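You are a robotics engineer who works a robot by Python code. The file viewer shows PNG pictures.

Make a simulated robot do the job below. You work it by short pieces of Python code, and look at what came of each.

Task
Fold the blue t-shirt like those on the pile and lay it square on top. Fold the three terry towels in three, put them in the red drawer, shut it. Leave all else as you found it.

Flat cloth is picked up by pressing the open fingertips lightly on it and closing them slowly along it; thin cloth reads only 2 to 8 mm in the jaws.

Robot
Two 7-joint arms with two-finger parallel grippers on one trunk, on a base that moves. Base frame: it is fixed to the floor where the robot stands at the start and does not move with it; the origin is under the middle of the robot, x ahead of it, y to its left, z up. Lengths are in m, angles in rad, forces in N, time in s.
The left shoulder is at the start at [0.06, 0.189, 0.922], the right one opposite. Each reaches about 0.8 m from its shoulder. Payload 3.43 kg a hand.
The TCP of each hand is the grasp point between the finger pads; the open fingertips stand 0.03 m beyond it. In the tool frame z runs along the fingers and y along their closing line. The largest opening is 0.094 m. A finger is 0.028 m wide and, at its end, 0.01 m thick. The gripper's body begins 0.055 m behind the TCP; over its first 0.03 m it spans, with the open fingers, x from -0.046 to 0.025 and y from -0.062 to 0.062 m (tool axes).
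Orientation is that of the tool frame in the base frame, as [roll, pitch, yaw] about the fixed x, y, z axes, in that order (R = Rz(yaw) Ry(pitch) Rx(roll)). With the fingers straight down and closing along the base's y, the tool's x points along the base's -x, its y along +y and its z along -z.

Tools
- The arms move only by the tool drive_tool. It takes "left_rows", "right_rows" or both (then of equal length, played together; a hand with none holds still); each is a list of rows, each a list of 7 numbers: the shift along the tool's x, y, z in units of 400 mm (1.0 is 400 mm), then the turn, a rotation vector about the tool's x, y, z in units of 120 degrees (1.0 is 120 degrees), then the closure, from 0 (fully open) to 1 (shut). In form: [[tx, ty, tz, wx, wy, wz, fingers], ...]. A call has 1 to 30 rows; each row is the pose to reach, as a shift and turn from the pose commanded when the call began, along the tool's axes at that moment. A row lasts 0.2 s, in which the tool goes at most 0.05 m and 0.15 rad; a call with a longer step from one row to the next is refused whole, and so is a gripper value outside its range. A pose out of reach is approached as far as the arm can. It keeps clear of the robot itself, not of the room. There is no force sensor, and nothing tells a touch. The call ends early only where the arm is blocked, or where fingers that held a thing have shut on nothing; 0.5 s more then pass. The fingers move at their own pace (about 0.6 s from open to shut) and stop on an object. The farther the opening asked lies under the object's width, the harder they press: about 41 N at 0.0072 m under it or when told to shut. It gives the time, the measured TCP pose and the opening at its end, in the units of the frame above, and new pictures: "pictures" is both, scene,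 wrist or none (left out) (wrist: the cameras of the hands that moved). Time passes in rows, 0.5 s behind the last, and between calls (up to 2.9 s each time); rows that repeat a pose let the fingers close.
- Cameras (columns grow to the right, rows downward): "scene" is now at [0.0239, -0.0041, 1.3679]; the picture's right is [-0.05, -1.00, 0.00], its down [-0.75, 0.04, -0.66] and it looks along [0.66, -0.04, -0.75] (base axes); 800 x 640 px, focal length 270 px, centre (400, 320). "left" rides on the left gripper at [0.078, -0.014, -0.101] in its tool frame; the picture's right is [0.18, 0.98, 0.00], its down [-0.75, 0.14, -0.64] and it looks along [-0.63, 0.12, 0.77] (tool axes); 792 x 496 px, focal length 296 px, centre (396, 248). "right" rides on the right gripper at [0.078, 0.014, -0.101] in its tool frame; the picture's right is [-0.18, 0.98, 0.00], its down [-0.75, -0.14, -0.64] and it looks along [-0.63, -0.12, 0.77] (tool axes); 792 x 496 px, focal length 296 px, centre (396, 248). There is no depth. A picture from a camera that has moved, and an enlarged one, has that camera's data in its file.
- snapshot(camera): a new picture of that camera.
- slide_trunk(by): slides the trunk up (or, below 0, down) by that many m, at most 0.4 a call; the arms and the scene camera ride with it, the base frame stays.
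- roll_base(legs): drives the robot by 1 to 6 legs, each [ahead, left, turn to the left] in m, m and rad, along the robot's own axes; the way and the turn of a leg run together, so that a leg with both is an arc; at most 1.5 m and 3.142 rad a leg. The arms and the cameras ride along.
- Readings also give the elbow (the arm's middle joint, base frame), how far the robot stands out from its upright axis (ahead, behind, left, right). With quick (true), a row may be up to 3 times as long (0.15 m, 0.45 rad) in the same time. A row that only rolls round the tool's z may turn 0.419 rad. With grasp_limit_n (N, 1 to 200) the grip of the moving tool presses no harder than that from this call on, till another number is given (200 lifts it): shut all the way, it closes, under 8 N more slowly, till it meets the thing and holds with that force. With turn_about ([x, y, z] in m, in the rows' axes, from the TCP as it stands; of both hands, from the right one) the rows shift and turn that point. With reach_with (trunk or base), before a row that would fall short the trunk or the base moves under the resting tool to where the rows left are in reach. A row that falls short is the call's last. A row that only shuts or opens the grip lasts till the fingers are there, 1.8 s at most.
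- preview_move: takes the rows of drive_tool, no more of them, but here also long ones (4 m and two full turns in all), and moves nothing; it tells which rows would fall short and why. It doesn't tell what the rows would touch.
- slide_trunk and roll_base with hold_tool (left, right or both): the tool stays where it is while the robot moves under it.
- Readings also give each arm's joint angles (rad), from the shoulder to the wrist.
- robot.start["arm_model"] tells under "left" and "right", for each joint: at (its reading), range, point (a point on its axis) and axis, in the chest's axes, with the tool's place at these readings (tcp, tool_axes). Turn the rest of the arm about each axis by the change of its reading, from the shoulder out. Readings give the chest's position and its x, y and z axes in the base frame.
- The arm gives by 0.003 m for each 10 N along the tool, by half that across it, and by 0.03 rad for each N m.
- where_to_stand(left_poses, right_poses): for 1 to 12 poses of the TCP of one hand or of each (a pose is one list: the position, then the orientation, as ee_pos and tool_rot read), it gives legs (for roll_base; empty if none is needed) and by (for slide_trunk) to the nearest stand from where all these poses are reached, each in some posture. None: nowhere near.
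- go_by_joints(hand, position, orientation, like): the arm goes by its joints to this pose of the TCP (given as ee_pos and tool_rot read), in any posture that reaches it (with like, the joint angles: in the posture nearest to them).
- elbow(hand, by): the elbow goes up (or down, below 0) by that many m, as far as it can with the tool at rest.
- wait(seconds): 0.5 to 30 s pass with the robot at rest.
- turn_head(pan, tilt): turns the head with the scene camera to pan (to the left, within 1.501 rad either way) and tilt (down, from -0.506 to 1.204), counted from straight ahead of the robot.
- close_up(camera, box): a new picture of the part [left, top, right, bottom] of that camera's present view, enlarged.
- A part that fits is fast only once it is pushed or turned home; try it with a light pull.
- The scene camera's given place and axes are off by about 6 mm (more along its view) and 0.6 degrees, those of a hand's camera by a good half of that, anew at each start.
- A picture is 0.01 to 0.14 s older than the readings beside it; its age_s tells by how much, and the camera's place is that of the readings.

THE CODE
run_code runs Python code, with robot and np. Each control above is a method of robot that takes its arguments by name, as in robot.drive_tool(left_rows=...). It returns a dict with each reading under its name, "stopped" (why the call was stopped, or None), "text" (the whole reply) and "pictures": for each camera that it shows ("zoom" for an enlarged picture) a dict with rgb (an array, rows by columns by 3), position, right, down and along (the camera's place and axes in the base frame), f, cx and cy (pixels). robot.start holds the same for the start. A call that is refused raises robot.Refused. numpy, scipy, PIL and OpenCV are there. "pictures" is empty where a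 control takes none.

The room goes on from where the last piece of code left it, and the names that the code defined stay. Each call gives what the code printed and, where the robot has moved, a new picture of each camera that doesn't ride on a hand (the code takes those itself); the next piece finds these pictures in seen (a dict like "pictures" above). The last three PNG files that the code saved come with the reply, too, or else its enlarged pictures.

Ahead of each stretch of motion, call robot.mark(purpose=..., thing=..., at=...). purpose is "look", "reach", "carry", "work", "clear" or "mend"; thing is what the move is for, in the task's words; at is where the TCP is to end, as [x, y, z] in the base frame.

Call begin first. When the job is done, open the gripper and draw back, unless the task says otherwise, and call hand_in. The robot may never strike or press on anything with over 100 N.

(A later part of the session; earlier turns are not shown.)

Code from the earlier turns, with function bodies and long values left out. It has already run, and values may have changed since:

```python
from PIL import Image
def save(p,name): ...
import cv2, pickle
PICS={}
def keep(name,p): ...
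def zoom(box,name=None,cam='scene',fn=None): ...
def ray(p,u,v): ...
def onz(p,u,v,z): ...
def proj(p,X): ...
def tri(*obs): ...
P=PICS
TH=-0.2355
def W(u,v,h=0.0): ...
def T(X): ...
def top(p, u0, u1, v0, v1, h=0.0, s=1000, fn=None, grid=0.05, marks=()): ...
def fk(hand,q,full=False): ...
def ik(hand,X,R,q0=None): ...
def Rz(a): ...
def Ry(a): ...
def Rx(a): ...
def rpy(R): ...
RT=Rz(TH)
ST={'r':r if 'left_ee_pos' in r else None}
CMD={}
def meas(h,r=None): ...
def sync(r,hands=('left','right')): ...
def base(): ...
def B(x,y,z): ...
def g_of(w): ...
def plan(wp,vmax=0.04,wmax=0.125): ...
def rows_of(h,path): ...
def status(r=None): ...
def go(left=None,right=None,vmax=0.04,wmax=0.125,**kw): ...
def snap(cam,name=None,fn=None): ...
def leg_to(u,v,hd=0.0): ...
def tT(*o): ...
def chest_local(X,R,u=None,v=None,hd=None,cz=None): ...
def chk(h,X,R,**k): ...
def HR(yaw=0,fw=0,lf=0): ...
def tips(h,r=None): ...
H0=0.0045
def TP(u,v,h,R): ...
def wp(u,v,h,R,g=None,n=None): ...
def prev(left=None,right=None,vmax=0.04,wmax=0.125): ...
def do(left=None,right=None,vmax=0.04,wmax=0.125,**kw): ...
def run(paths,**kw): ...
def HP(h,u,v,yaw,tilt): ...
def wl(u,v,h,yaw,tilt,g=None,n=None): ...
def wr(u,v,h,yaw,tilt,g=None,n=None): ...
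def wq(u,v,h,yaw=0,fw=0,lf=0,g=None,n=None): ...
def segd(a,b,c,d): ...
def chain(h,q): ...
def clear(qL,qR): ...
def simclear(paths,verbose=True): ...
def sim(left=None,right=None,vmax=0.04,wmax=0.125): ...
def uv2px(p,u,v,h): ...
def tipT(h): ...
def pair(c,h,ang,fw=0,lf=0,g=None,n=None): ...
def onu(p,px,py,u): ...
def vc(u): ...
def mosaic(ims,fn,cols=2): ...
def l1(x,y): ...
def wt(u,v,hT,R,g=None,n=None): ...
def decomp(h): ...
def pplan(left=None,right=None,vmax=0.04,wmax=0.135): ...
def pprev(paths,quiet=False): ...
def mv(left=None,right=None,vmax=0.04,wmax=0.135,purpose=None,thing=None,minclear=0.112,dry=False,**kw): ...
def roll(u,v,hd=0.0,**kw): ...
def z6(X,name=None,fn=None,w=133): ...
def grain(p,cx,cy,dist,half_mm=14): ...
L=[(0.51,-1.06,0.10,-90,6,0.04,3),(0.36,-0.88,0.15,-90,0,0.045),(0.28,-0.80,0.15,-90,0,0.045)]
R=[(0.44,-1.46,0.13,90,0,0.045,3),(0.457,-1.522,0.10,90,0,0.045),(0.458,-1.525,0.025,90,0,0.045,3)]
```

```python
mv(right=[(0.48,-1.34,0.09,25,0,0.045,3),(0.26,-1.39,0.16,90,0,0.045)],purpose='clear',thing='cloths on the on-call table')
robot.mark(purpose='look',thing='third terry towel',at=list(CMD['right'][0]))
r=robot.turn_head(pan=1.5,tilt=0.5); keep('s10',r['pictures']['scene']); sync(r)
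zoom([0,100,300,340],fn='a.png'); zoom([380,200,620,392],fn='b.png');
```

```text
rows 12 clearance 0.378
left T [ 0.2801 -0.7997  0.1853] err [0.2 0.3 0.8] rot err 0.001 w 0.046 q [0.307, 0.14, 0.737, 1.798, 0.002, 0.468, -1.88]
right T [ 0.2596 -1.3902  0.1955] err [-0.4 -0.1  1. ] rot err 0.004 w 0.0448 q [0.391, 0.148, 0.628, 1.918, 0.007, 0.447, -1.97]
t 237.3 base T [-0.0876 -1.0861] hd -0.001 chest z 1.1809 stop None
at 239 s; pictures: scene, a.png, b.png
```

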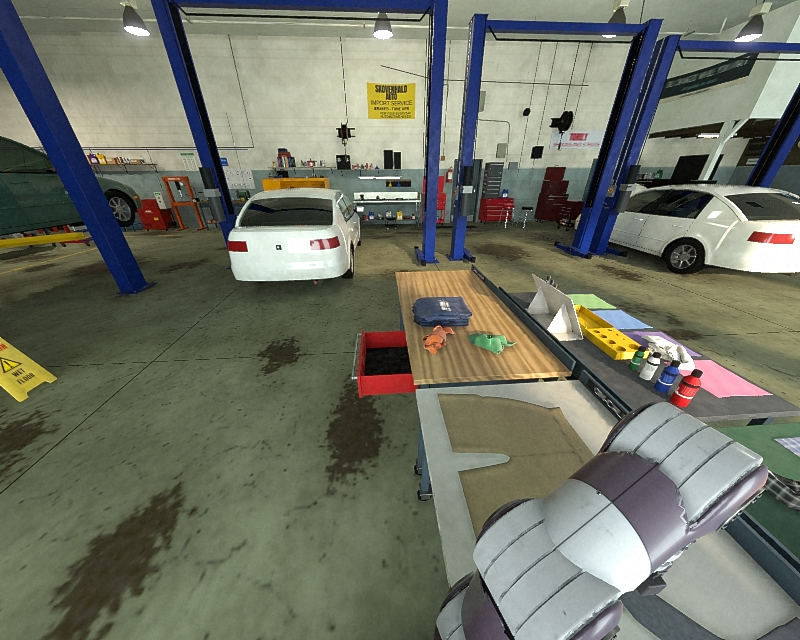

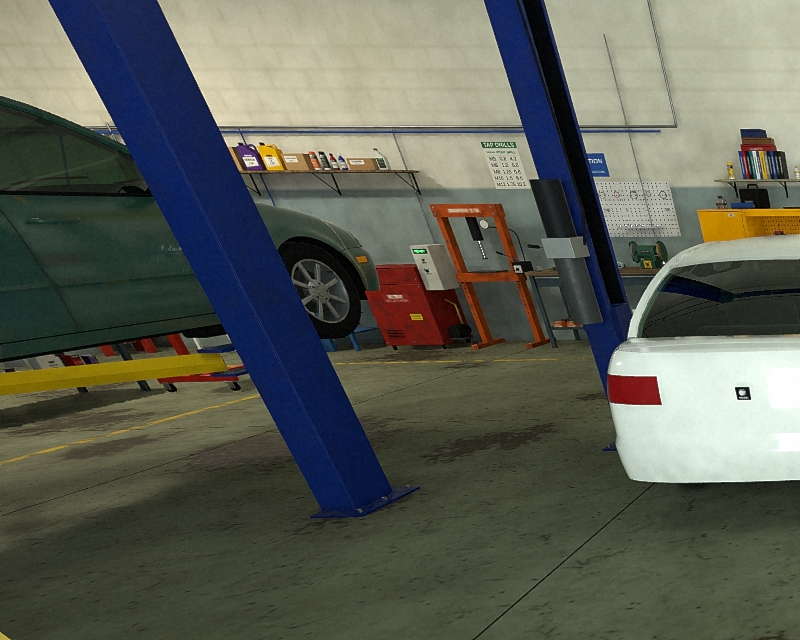

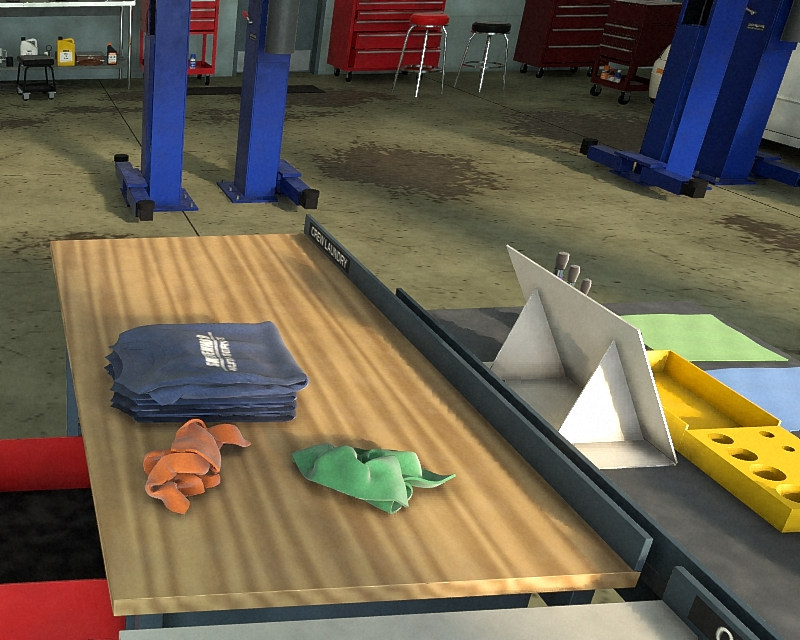

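```python
def legs_via(*pts):
    b=base().copy(); out=[]
    for (u,v,hd) in pts:
        tgt=W(u,v)[:2]; d=Rz(-b[2])[:2,:2]@(tgt-b[:2]); a=(TH+hd-b[2]+np.pi)%(2*np.pi)-np.pi
        if abs(a)>1e-3:
            Vm=np.array([[np.sin(a),-(1-np.cos(a))],[1-np.cos(a),np.sin(a)]])/a; d=np.linalg.solve(Vm,d)
        n=int(np.ceil(max(np.linalg.norm(d),1e-6)/1.45)); out+=[[float(d[0]/n),float(d[1]/n),float(a/n)]]*n; b=np.r_[tgt,TH+hd]
    return out
def rollv(*pts,**kw):
    r=robot.roll_base(legs=legs_via(*pts),**kw); sync(r); status()
    if 'short' in r['text'] or r['stopped']: print(r['text'][-400:])
    return r
r=robot.turn_head(pan=0.0,tilt=1.0); sync(r)
robot.mark(purpose='reach',thing='orange terry towel',at=list(W(0.05,0.0,0.19)))
r=rollv((-0.33,-0.62,0),(-0.31,0.30,0))
z6(W(0.19,0.30,0.03),'or1',fn='a.png',w=120);z6(W(0.48,0.26,0.03),'gr1',fn='b.png',w=90);
```

```text
left T [0.0705 0.5631 0.1856] err [0. 0. 0.] rot err 0.000 w 0.046 q [0.307, 0.14, 0.737, 1.798, 0.002, 0.468, -1.88]
right T [ 0.0399 -0.0273  0.1955] err [0. 0. 0.] rot err 0.000 w 0.0448 q [0.389, 0.15, 0.627, 1.916, 0.003, 0.449, -1.965]
t 249.0 base T [-0.3023  0.2817] hd -0.019 chest z 1.181 stop None
at 249 s; pictures: scene, a.png, b.png
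```

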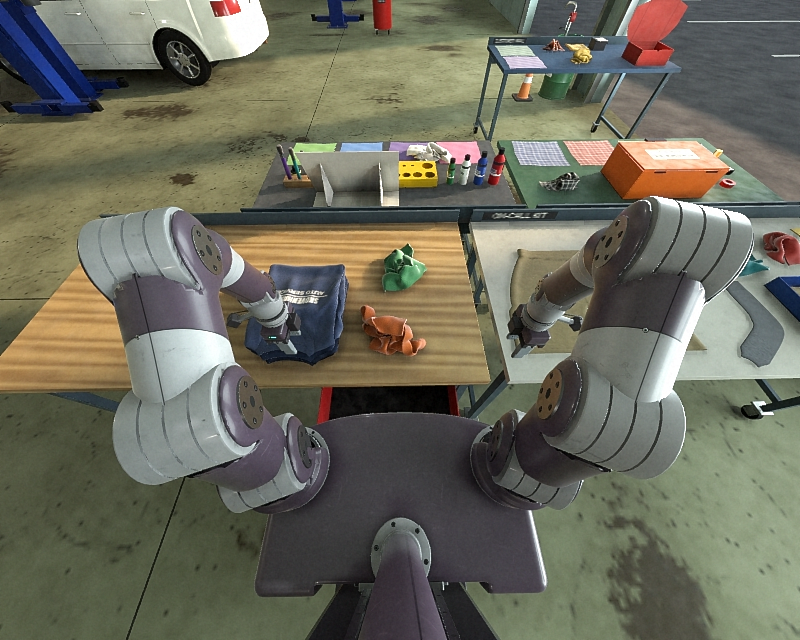

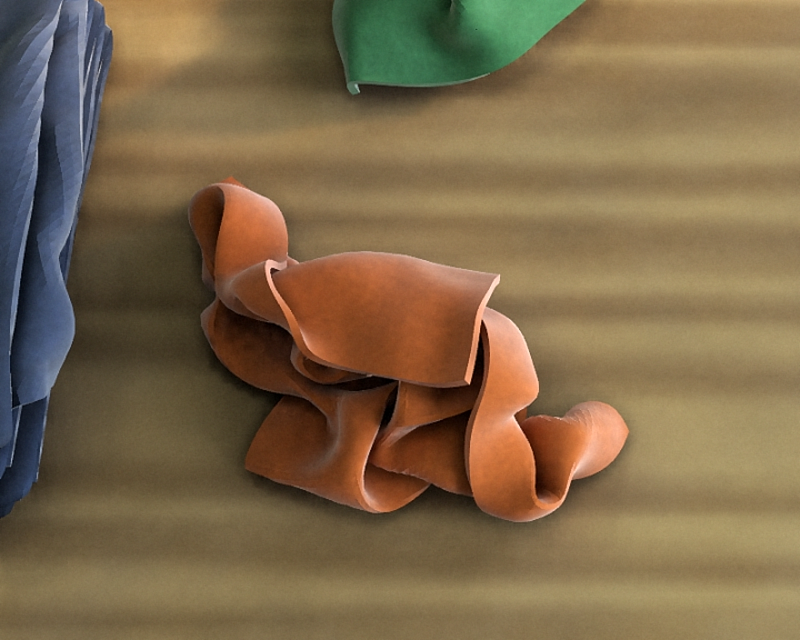

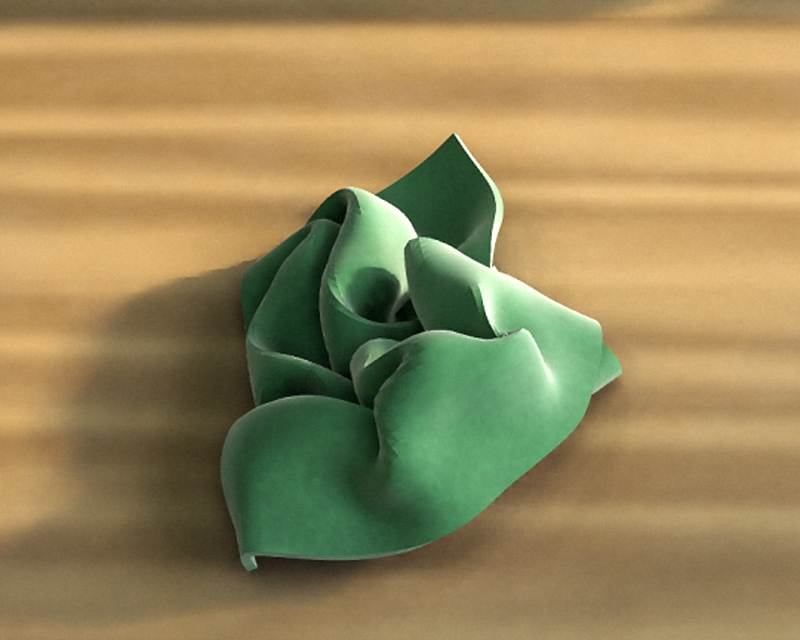

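```python
pts={'top corner':[('or1',468,383),('s0t',364,418),('s2c',413,440)],
'top far':[('or1',498,276),('s0t',420,376),('s2c',450,357)],
'top left curl':[('or1',268,262),('s0t',213,324),('s2c',224,449)],
'near-left corner':[('or1',246,467),('s0t',165,503),('s2c',255,618)],
'right tip':[('or1',628,432),('s0t',513,520)],
'green A':[('gr1',252,570),('s0t',339,285),('s2c',326,299)],
'green far':[('gr1',455,134),('s0t',531,90),('s2c',417,41)],
'green right low':[('gr1',621,372),('s0t',610,218)],
'green right up':[('gr1',600,323),('s0t',599,186)],
'green peak':[('gr1',346,188),('s0t',455,98),('s2c',352,89)]}
for k,v in pts.items(): print(k,tT(*[(P[a],b,c) for a,b,c in v]))
top(P['or1'],0.05,0.36,0.12,0.48,h=0.04,s=2400,fn='a.png',grid=0.025);
```

```text
top corner (array([0.1259, 0.2721, 0.078 ]), [0.0032, 0.002, 0.0047])
top far (array([0.2022, 0.2538, 0.0515]), [0.0027, 0.0017, 0.0043])
top left curl (array([0.1963, 0.3691, 0.0762]), [0.0036, 0.0008, 0.0044])
near-left corner (array([0.1178, 0.3823, 0.0107]), [0.0028, 0.0014, 0.0041])
right tip (array([0.1343, 0.1892, 0.0149]), [0.0002, 0.0002])
green A (array([0.3546, 0.3306, 0.0081]), [0.0033, 0.0011, 0.0042])
green far (array([0.5974, 0.2352, 0.0309]), [0.0033, 0.0014, 0.0044])
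green right low (array([0.4682, 0.1629, 0.0094]), [0.0003, 0.0003])
green right up (array([0.4855, 0.1728, 0.0227]), [0.0008, 0.0008])
green peak (array([0.55  , 0.286 , 0.0423]), [0.0028, 0.0027, 0.0046])
at 249 s; pictures: a.png
```

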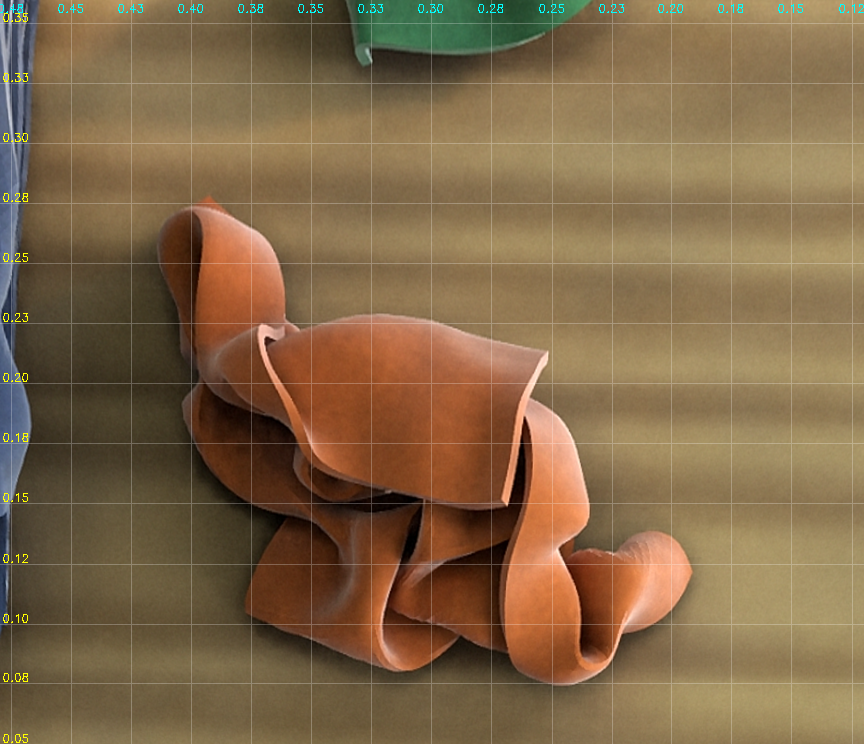

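```python
robot.mark(purpose='reach',thing='orange terry towel, top corner',at=list(W(0.07,0.27,0.10)))
r=robot.slide_trunk(by=0.20); sync(r); status()
R=[(0.06,0.15,0.20,90,35,0.034),(0.07,0.255,0.105,112,66,None),(0.105,0.272,0.081,112,68,None,3)]
mv(right=R,purpose='reach',thing='orange terry towel, top corner')
snap('right','r5','a.png');z6(W(0.17,0.29,0.05),'z',fn='b.png',w=120);
```

```text
left T [0.0707 0.564  0.3847] err [0. 0. 0.] rot err 0.000 w 0.046 q [0.307, 0.141, 0.73, 1.803, 0.002, 0.466, -1.88]
right T [ 0.04   -0.0269  0.3954] err [0. 0. 0.] rot err 0.000 w 0.0448 q [0.391, 0.152, 0.62, 1.923, 0.003, 0.449, -1.967]
t 252.0 base T [-0.3022  0.2818] hd -0.019 chest z 1.3801 stop None
rows 14 clearance 0.331
STOPPED/SHORT time: 255.5
left_ee_pos: [0.7055, 0.2625, 1.1821]
left_tool_rot: [-3.142, 0.002, 1.318]
left_width: 0.046
left_joint angles: [0.307, 0.169, 0.665, 1.845, 0.002, 0.461, -1.88]
left_elbow: [0.5518, 0.254, 1.6149]
right_ee_pos: [0.6139, -0.0384, 0.9107]
right_tool_rot: [-1.979, 0.096, -1.363]
right_width: 0.0331
right_joint angles: [-0.501, 1.281, 1.482, 0.632, -0.002, -1.419, -1.466]
right_elbow: [0.4629, -0.077, 1.263]
right joints allow a turn about the tool's z of: [4.363, -1.396]
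trunk travel left (down, up): [-0.949, 0.041]
robot x, y, heading: [0.2769, 0.0745, -0.254]
stands out: [0.42, 0.26, 0.39, 0.28]
chest position: [0.2811, 0.0778, 1.3773]
chest axes: [[0.968, -0.251, -0.0012], [0.251, 0.968, -0.0007], [0.0013, 0.0003, 1.0]]
head pan, tilt: [0.0, 1.002]
stopped in row 14 (right hand): the arm was blocked; the commanded pose is now the measured one
left T [0.0707 0.5646 0.3851] err [0.2 0.6 0.4] rot err 0.002 w 0.046 q [0.307, 0.169, 0.665, 1.845, 0.002, 0.461, -1.88]
right T [0.0519 0.2506 0.1137] err [-29.6  -1.8  17. ] rot err 0.026 w 0.0331 q [-0.501, 1.281, 1.482, 0.632, -0.002, -1.419, -1.466]
t 255.5 base T [-0.3022  0.2818] hd -0.019 chest z 1.3773 stop stopped in row 14 (right hand): the arm was blocked; the commanded pose is now the measured one
at 256 s; pictures: scene, a.png, b.png
```

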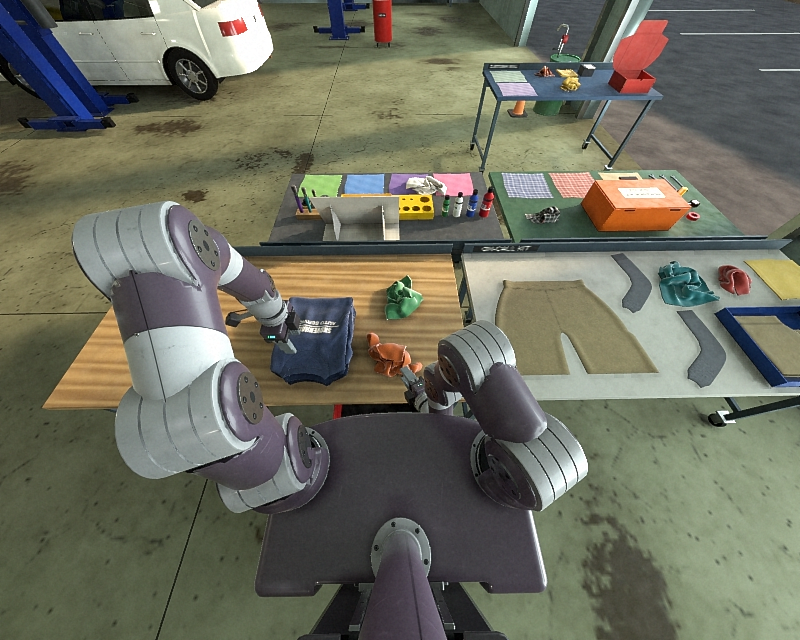

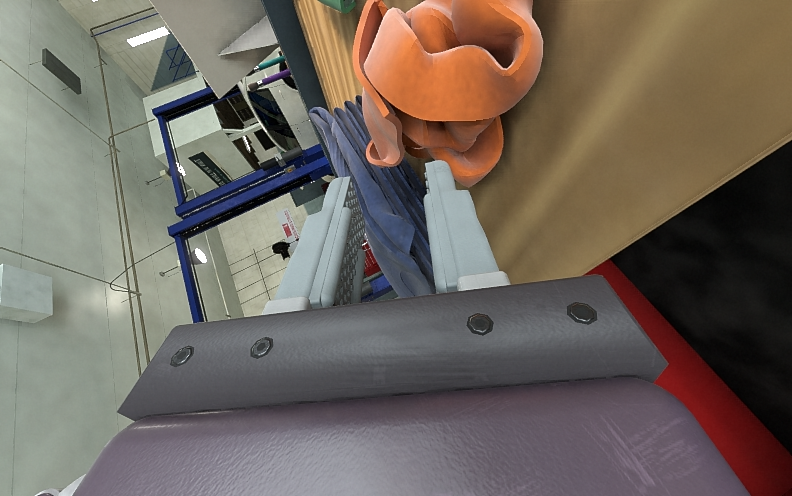

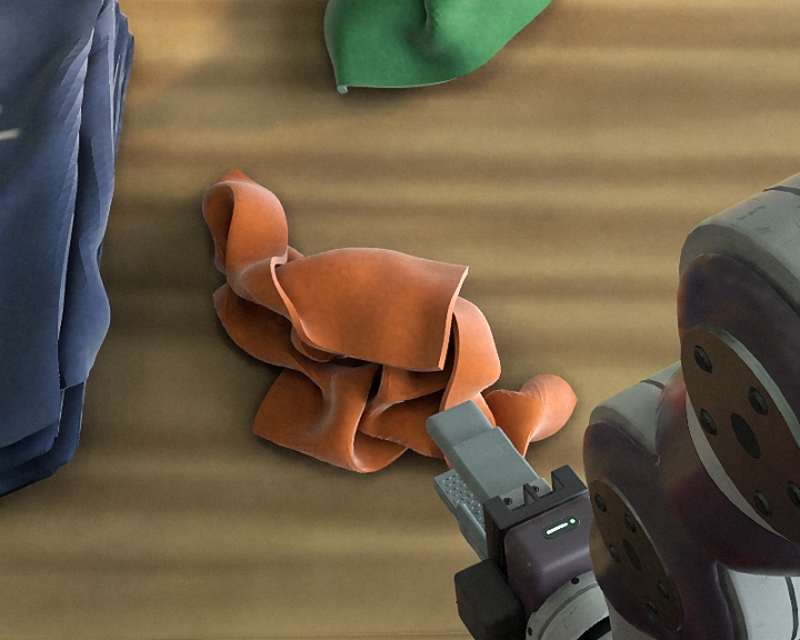

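```python
for k,b in [('top corner',(441,370)),('top far',(467,267)),('top left curl',(274,259)),('near-left corner',(252,431)),('right tip',(577,398))]:
    print(k,tT(*([(P[a],x,y) for a,x,y in pts[k]]+[(P['z'],*b)])))
q=ST['r']['right_joint angles']; print(chain('right',q).round(3))
Rt=HP('right',0.105,0.272,112,68); q2,_,_=ik('right',*chest_local(TP(0.105,0.272,0.081,Rt),Rt),q); print(q2.round(2)); print(chain('right',q2).round(3))
zoom([330,0,560,200],cam='right',fn='a.png');
```

```text
top corner (array([0.1262, 0.2717, 0.078 ]), [0.0027, 0.0016, 0.0052, 0.0015])
top far (array([0.2043, 0.2537, 0.0499]), [0.0018, 0.0016, 0.0049, 0.0015])
top left curl (array([0.1981, 0.3687, 0.0751]), [0.0026, 0.0004, 0.0055, 0.0029])
near-left corner (array([0.119 , 0.3825, 0.0096]), [0.0023, 0.0012, 0.0045, 0.0011])
right tip (array([0.1352, 0.189 , 0.0142]), [0.0004, 0.0004, 0.0006])
[[ 0.059 -0.189  0.   ]
 [ 0.192 -0.116  0.046]
 [ 0.216 -0.103 -0.114]
 [ 0.226 -0.097 -0.207]
 [ 0.186 -0.12  -0.385]
 [ 0.242 -0.089 -0.412]
 [ 0.351 -0.029 -0.465]]
[-0.49  1.41  1.34  0.54 -0.   -1.34 -1.48]
[[ 0.059 -0.189  0.   ]
 [ 0.197 -0.115  0.026]
 [ 0.222 -0.102 -0.134]
 [ 0.24  -0.092 -0.225]
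 [ 0.215 -0.105 -0.407]
 [ 0.273 -0.075 -0.433]
 [ 0.383 -0.015 -0.484]]
at 256 s; pictures: a.png
```

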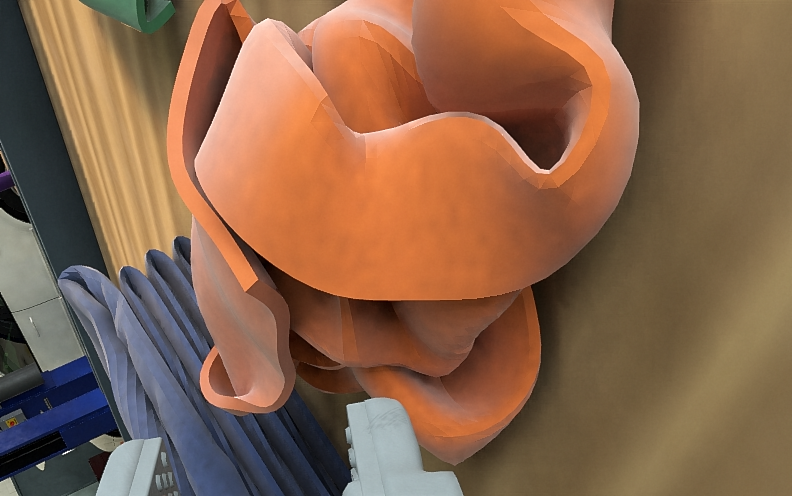

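```python
robot.mark(purpose='mend',thing='orange terry towel, top corner',at=list(W(0.10,0.275,0.095)))
r=robot.roll_base(legs=[[-0.08,0.0,0.0]],hold_tool='right'); sync(r); status()
print(decomp('right'))
print(tT((P['r5'],330+252/3.44,290/3.44+28*0),(P['z'],441,370)))
r=mv(right=[(0.095,0.270,0.087,116,68,None,3)])
snap('right','r5','a.png');
```

```text
left T [-0.0084  0.5661  0.3849] err [0. 0. 0.] rot err 0.000 w 0.046 q [0.307, 0.169, 0.665, 1.845, 0.002, 0.461, -1.88]
right T [0.0526 0.2499 0.1132] err [0. 0. 0.] rot err 0.000 w 0.0331 q [-0.321, 1.304, 1.319, 0.586, -0.178, -1.232, -1.478]
t 257.9 base T [-0.3787  0.2835] hd -0.018 chest z 1.3771 stop None
(array([  0.077 ,   0.2627,   0.0968, 108.8286,  66.6547,   0.6383]), array([0.0299, 0.005 , 0.0709]))
(array([0.1433, 0.2647, 0.0557]), [0.0079, 0.0079])
rows 3 clearance 0.345
left T [-0.0096  0.5665  0.3853] err [-1.1  0.7  0.4] rot err 0.000 w 0.046 q [0.309, 0.168, 0.667, 1.847, 0.002, 0.461, -1.88]
right T [0.0685 0.2596 0.1036] err [-0.7  0.6  0.9] rot err 0.002 w 0.0331 q [-0.403, 1.4, 1.239, 0.517, -0.016, -1.204, -1.625]
t 259.0 base T [-0.3787  0.2835] hd -0.018 chest z 1.3771 stop None
at 259 s; pictures: scene, a.png
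```

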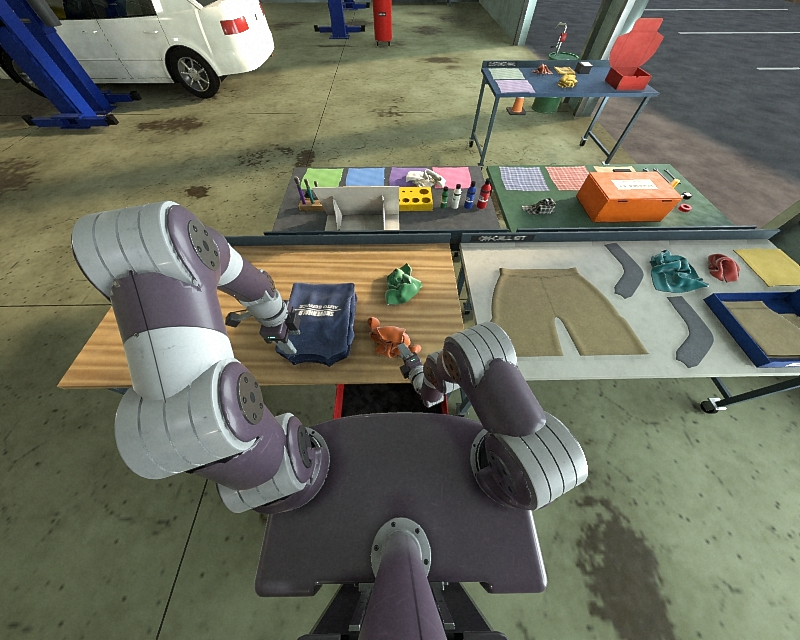

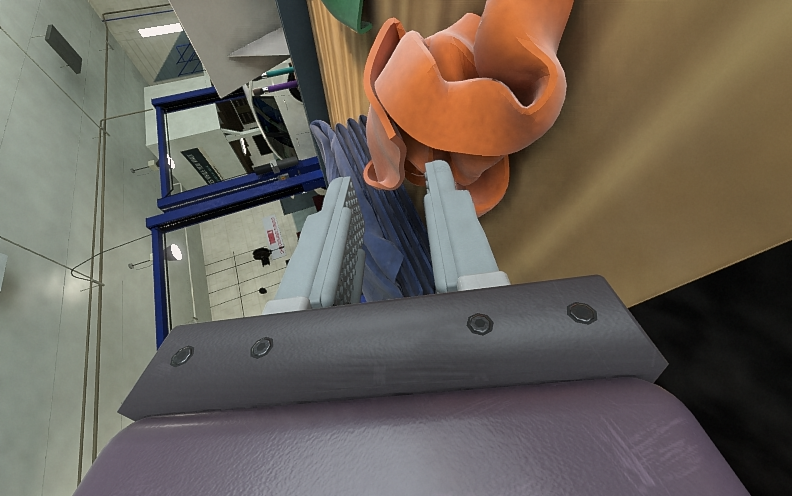

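```python
zoom([320,80,480,180],'rz',cam='right',fn='a.png');z6(W(0.17,0.29,0.05),'z',fn='b.png',w=120);
```

```text
at 259 s; pictures: a.png, b.png
```

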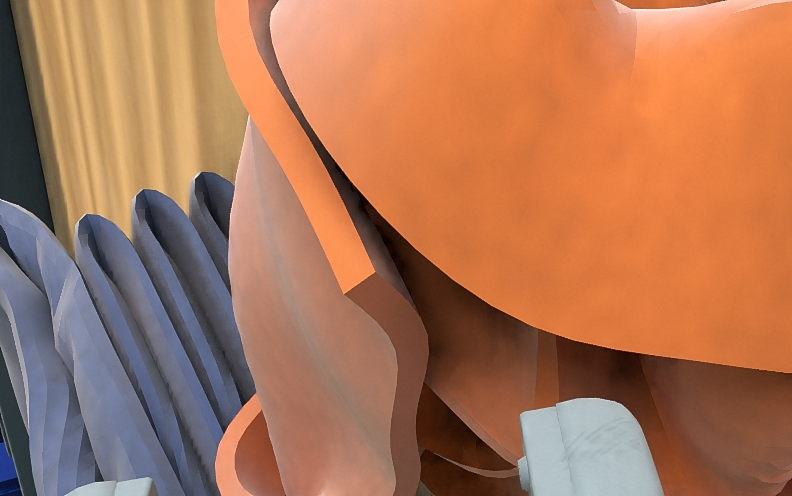

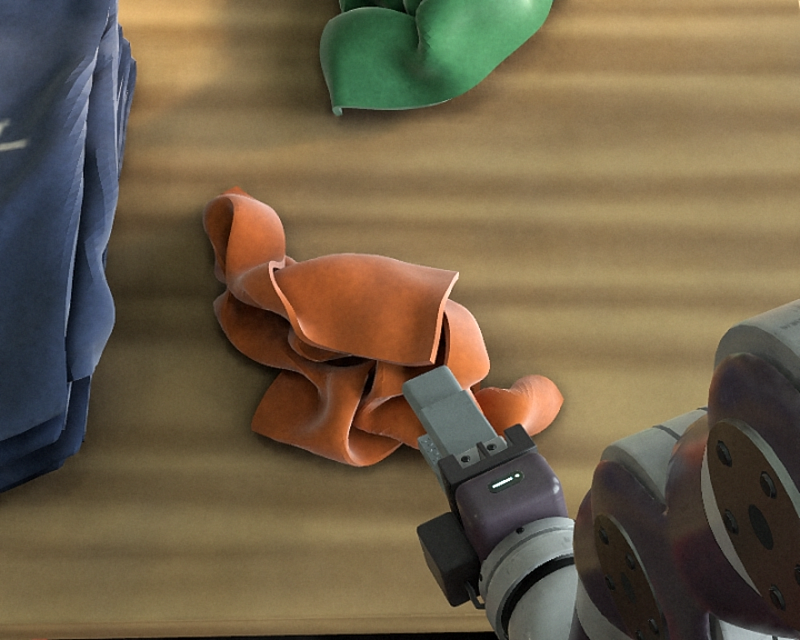

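```python
status()
```

```text
left T [-0.0096  0.5665  0.3853] err [-1.1  0.7  0.4] rot err 0.000 w 0.046 q [0.309, 0.168, 0.667, 1.847, 0.002, 0.461, -1.88]
right T [0.0685 0.2596 0.1036] err [-0.7  0.6  0.9] rot err 0.002 w 0.0331 q [-0.403, 1.4, 1.239, 0.517, -0.016, -1.204, -1.625]
t 259.0 base T [-0.3787  0.2835] hd -0.018 chest z 1.3771 stop None
at 259 s; pictures: none, as the robot has not moved
```

```python
ps=snap('scene','s_a','s_a.png'); pr=snap('right','r_a','r_a.png')
pz=z6(W(0.14,0.28,0.05),'z_a','z_a.png',w=133)
print(tT((P['rz'],358,283),(P['z'],432,364)))
print(PICS is P)
```

```text
(array([0.1325, 0.2688, 0.0754]), [0.0045, 0.0045])
True
at 259 s; pictures: s_a.png, r_a.png, z_a.png
```

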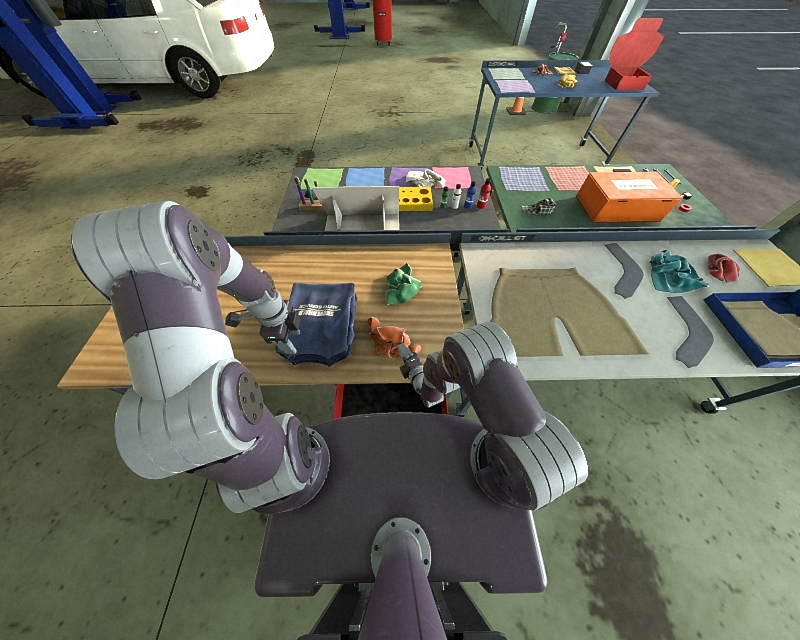

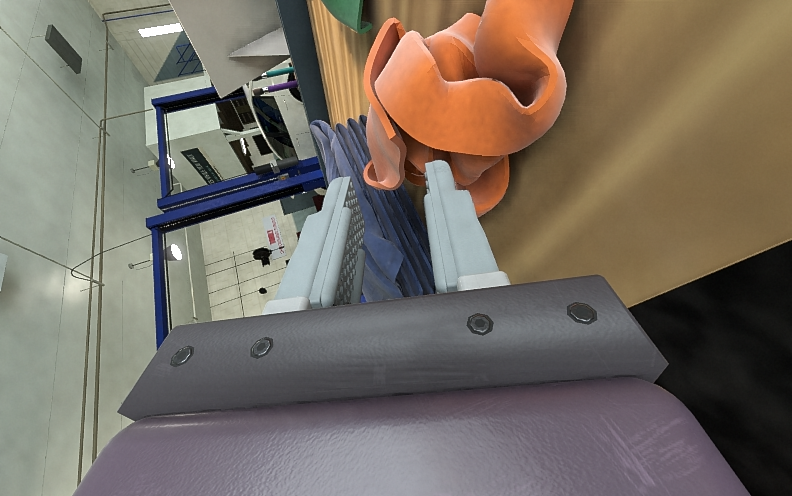

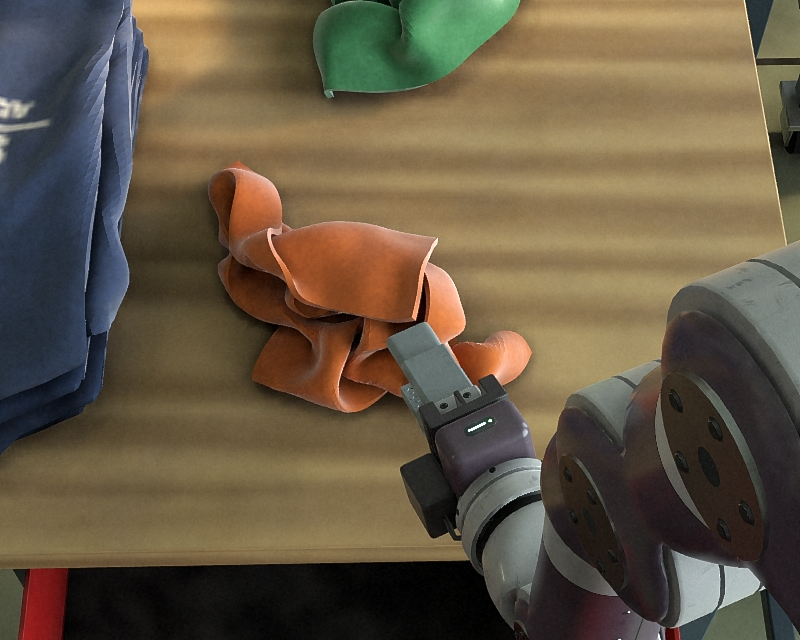

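```python
print(decomp('right')[0], T(CMD['right'][0]+0.03*CMD['right'][1][:,2]), H0)
r=mv(right=[(0.128,0.277,0.079,None,None,None,4)],purpose='reach',thing='orange terry towel')
pr=snap('right','r_b','r_b.png'); pz=z6(W(0.14,0.28,0.05),'z_b','z_b.png',w=133)
```

```text
[  0.095    0.27     0.087  116.      68.       0.6383] [0.095  0.27   0.0915] 0.0045
rows 4 clearance 0.345
left T [-0.0095  0.5663  0.3853] err [-1.   0.5  0.4] rot err 0.000 w 0.046 q [0.309, 0.168, 0.667, 1.847, 0.002, 0.459, -1.88]
right T [0.1021 0.2665 0.095 ] err [-0.1  0.   0.3] rot err 0.005 w 0.0331 q [-0.391, 1.494, 1.11, 0.456, -0.017, -1.11, -1.635]
t 260.3 base T [-0.3787  0.2835] hd -0.018 chest z 1.3771 stop None
at 260 s; pictures: scene, r_b.png, z_b.png
```

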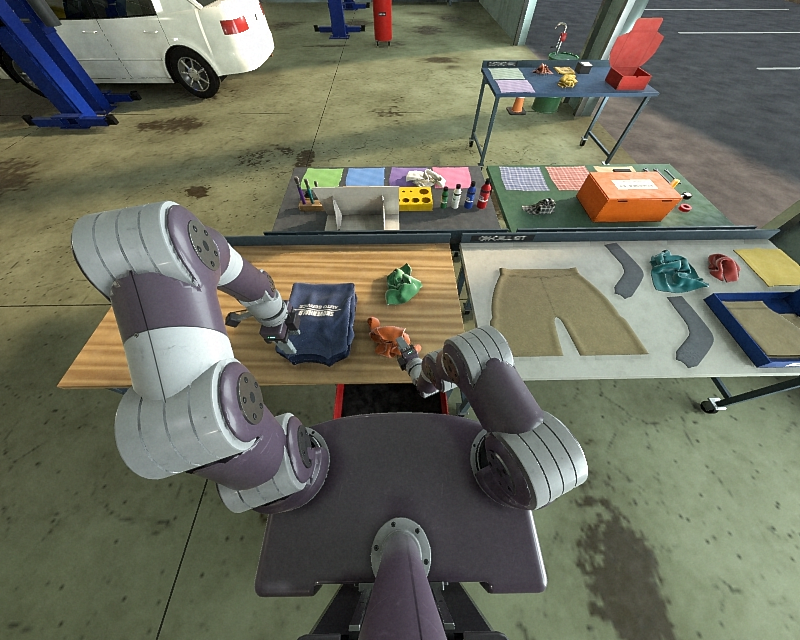

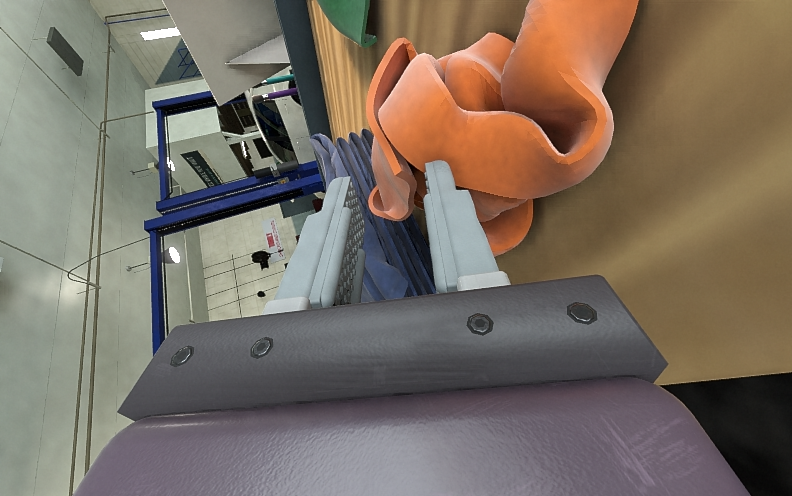

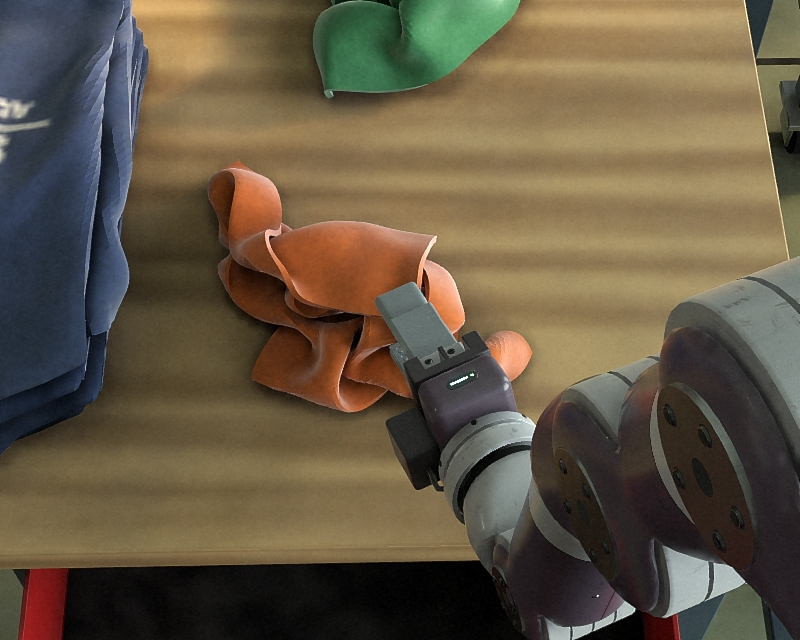

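```python
a=P['z_a']['rgb'].astype(float); b=P['z_b']['rgb'].astype(float)
print(P['z_a']['position'],P['z_b']['position'],P['z_a']['cx'],P['z_b']['cx'])
d=np.abs(cv2.GaussianBlur(a,(0,0),1)-cv2.GaussianBlur(b,(0,0),1)).sum(2)
Image.fromarray(np.clip(d*4,0,255).astype(np.uint8)).save('d.png')
zr=zoom([300,60,500,240],'rz_b',cam='right',fn='rz_b.png')
print(tT((P['r_a'],393,138),(P['r_b'],412,171)))
print(tT((P['r_a'],393,138),(P['r_b'],412,171),(P['z_a'],415,320)))
```

```text
[0.2169 0.0952 1.8117] [0.2171 0.095  1.8116] 403.0 403.0
(array([0.132 , 0.2623, 0.0763]), [0.0023, 0.0023])
(array([0.1344, 0.268 , 0.0733]), [0.0037, 0.0029, 0.0048])
at 260 s; pictures: d.png, rz_b.png
```

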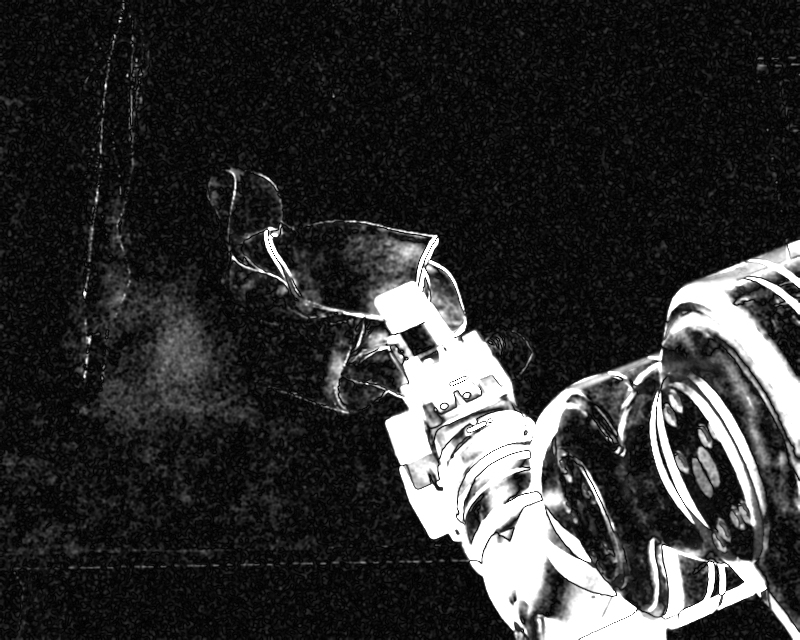

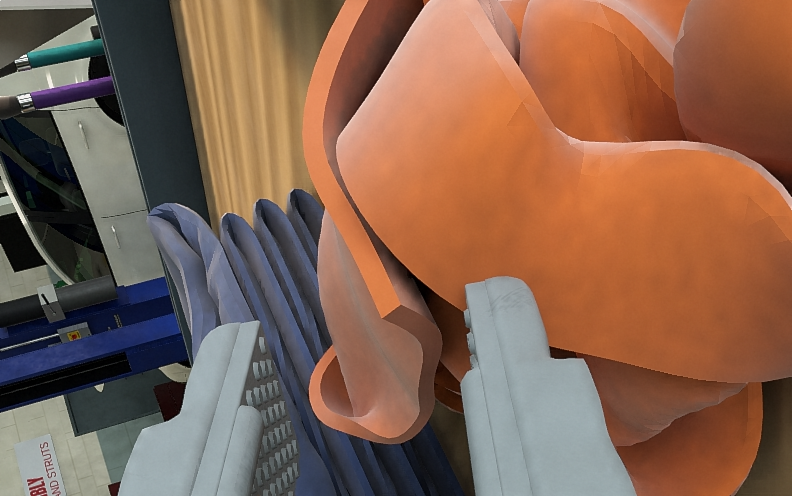

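```python
X,e=tri((P['z_a'],415,320),(P['rz_b'],395,312)); print(T(X),e)
Xt,Rt=meas('right',ST['r']); print('tool',Rt.T@(X-Xt))
X2,e=tri((P['z_a'],437,238),(P['r_b'],403,39)); print(T(X2),e,'tool',Rt.T@(X2-Xt))
X3,e=tri((P['z_b'],268,232),(P['r_b'],372,195)); print(T(X3),e,'tool',Rt.T@(X3-Xt))
print(RT.T@Rt)
```

```text
[0.133  0.2682 0.0765] [0.0049, 0.0049]
tool [0.0097 0.007  0.034 ]
[0.2141 0.25   0.0419] [0.0043, 0.0043] tool [0.0567 0.017  0.1101]
[0.2049 0.3676 0.0695] [0.0037, 0.0037] tool [-0.0528 -0.0293  0.1334]
[[ 0.4009 -0.3171  0.8595]
 [-0.9141 -0.2009  0.3522]
 [ 0.061  -0.9269 -0.3704]]
at 260 s; pictures: none, as the robot has not moved
```

```python
status()
d0=decomp('right')[0]; print(d0)
assert abs(d0[0]-0.128)<0.002
r=mv(right=[(0.152,0.283,0.072,None,None,None,3)],purpose='reach',thing='orange terry towel')
pr=snap('right','r_c','r_c.png'); zr=zoom([300,80,500,260],'rz_c',cam='right',fn='rz_c.png'); pz=z6(W(0.14,0.28,0.05),'z_c','z_c.png',w=133)
```

```text
left T [-0.0095  0.5663  0.3853] err [-1.   0.5  0.4] rot err 0.000 w 0.046 q [0.309, 0.168, 0.667, 1.847, 0.002, 0.459, -1.88]
right T [0.1021 0.2665 0.095 ] err [-0.1  0.   0.3] rot err 0.005 w 0.0331 q [-0.391, 1.494, 1.11, 0.456, -0.017, -1.11, -1.635]
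t 260.3 base T [-0.3787  0.2835] hd -0.018 chest z 1.3771 stop None
[  0.128    0.277    0.079  116.      68.       0.6383]
rows 3 clearance 0.348
left T [-0.0095  0.5665  0.3853] err [-1.   0.7  0.4] rot err 0.000 w 0.046 q [0.309, 0.168, 0.667, 1.847, 0.002, 0.459, -1.88]
right T [0.1253 0.273  0.0882] err [-0.8  0.5  0.5] rot err 0.003 w 0.0331 q [-0.389, 1.573, 1.004, 0.408, -0.005, -1.031, -1.644]
t 261.4 base T [-0.3787  0.2835] hd -0.018 chest z 1.3771 stop None
at 262 s; pictures: scene, r_c.png, rz_c.png, z_c.png
```

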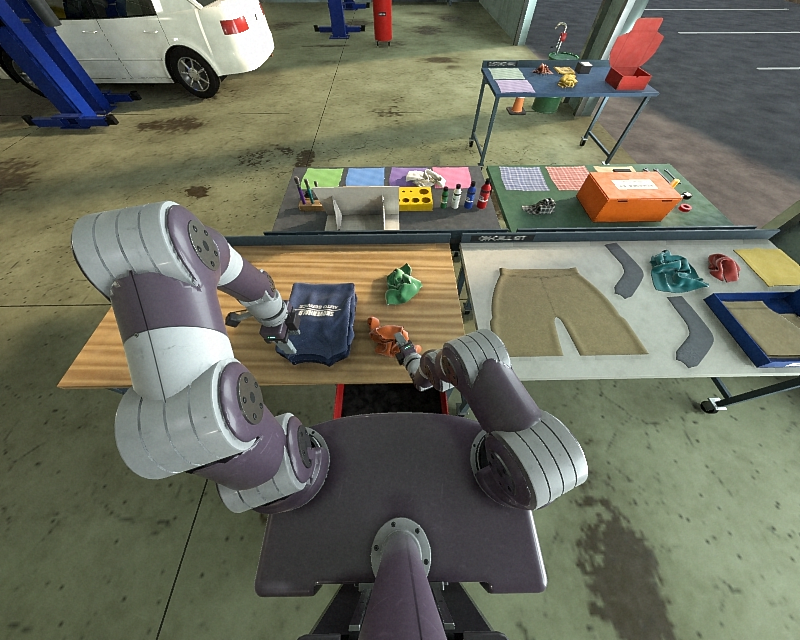

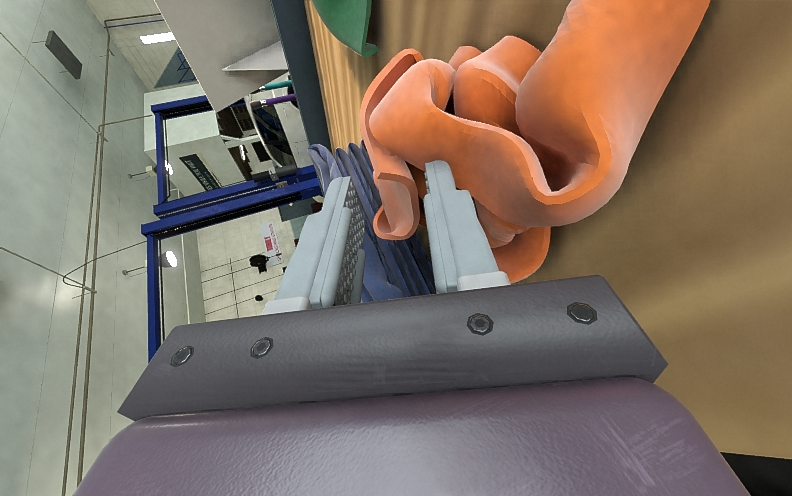

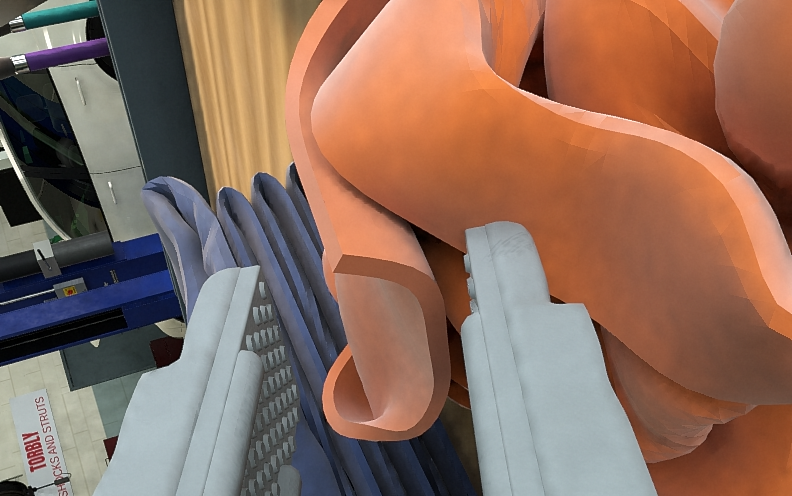

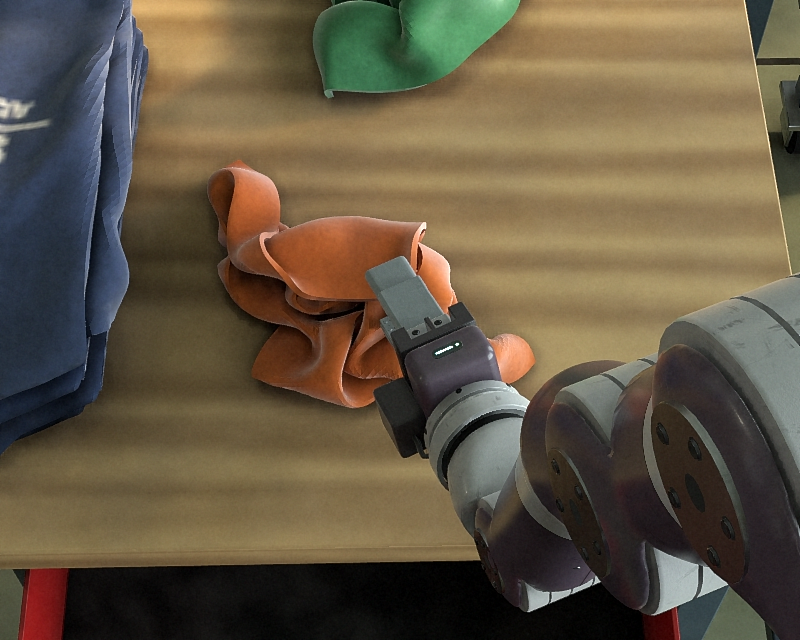

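```python
def tool_ray(p,px,py,h,xs=(-0.014,-0.007,0,0.007,0.014)):
    Xt,Rt=meas(h,ST['r']); o,d=ray(p,px,py); o=Rt.T@(o-Xt); d=Rt.T@d
    for x in xs: print(np.round(o+d*(x-o[0])/d[0],4))
tool_ray(P['rz_c'],338,262,'right')
print()
tool_ray(P['rz_c'],258,267,'right',(0.0,0.007,0.014)); tool_ray(P['rz_c'],467,229,'right',(0,0.007,0.014))
```

```text
[-0.014  -0.0151  0.0964]
[-0.007  -0.0128  0.0815]
[ 0.     -0.0105  0.0666]
[ 0.007  -0.0083  0.0517]
[ 0.014  -0.006   0.0367]

[ 0.     -0.0295  0.0712]
[ 0.007  -0.0255  0.0559]
[ 0.014  -0.0216  0.0405]
[0.     0.0186 0.0718]
[0.007  0.0183 0.0564]
[0.014  0.0179 0.041 ]
at 262 s; pictures: none, as the robot has not moved
```

```python
r=mv(right=[(0.1714,0.2867,0.0675,None,None,0.019,3),(None,None,None,None,None,0,3)],purpose='reach',thing='orange terry towel')
pr=snap('right','r_d','r_d.png'); zr=zoom([300,80,500,260],'rz_d',cam='right',fn='rz_d.png'); pz=z6(W(0.14,0.28,0.05),'z_d','z_d.png',w=133)
```

```text
rows 6 clearance 0.349
left T [-0.0095  0.5664  0.3853] err [-1.   0.6  0.4] rot err 0.000 w 0.046 q [0.309, 0.168, 0.667, 1.847, 0.002, 0.459, -1.88]
right T [0.1446 0.2771 0.084 ] err [-0.7  0.7  0.8] rot err 0.002 w 0.0 q [-0.38, 1.641, 0.911, 0.372, -0.014, -0.97, -1.646]
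t 268.5 base T [-0.3787  0.2835] hd -0.018 chest z 1.3771 stop None
at 269 s; pictures: scene, r_d.png, rz_d.png, z_d.png
```

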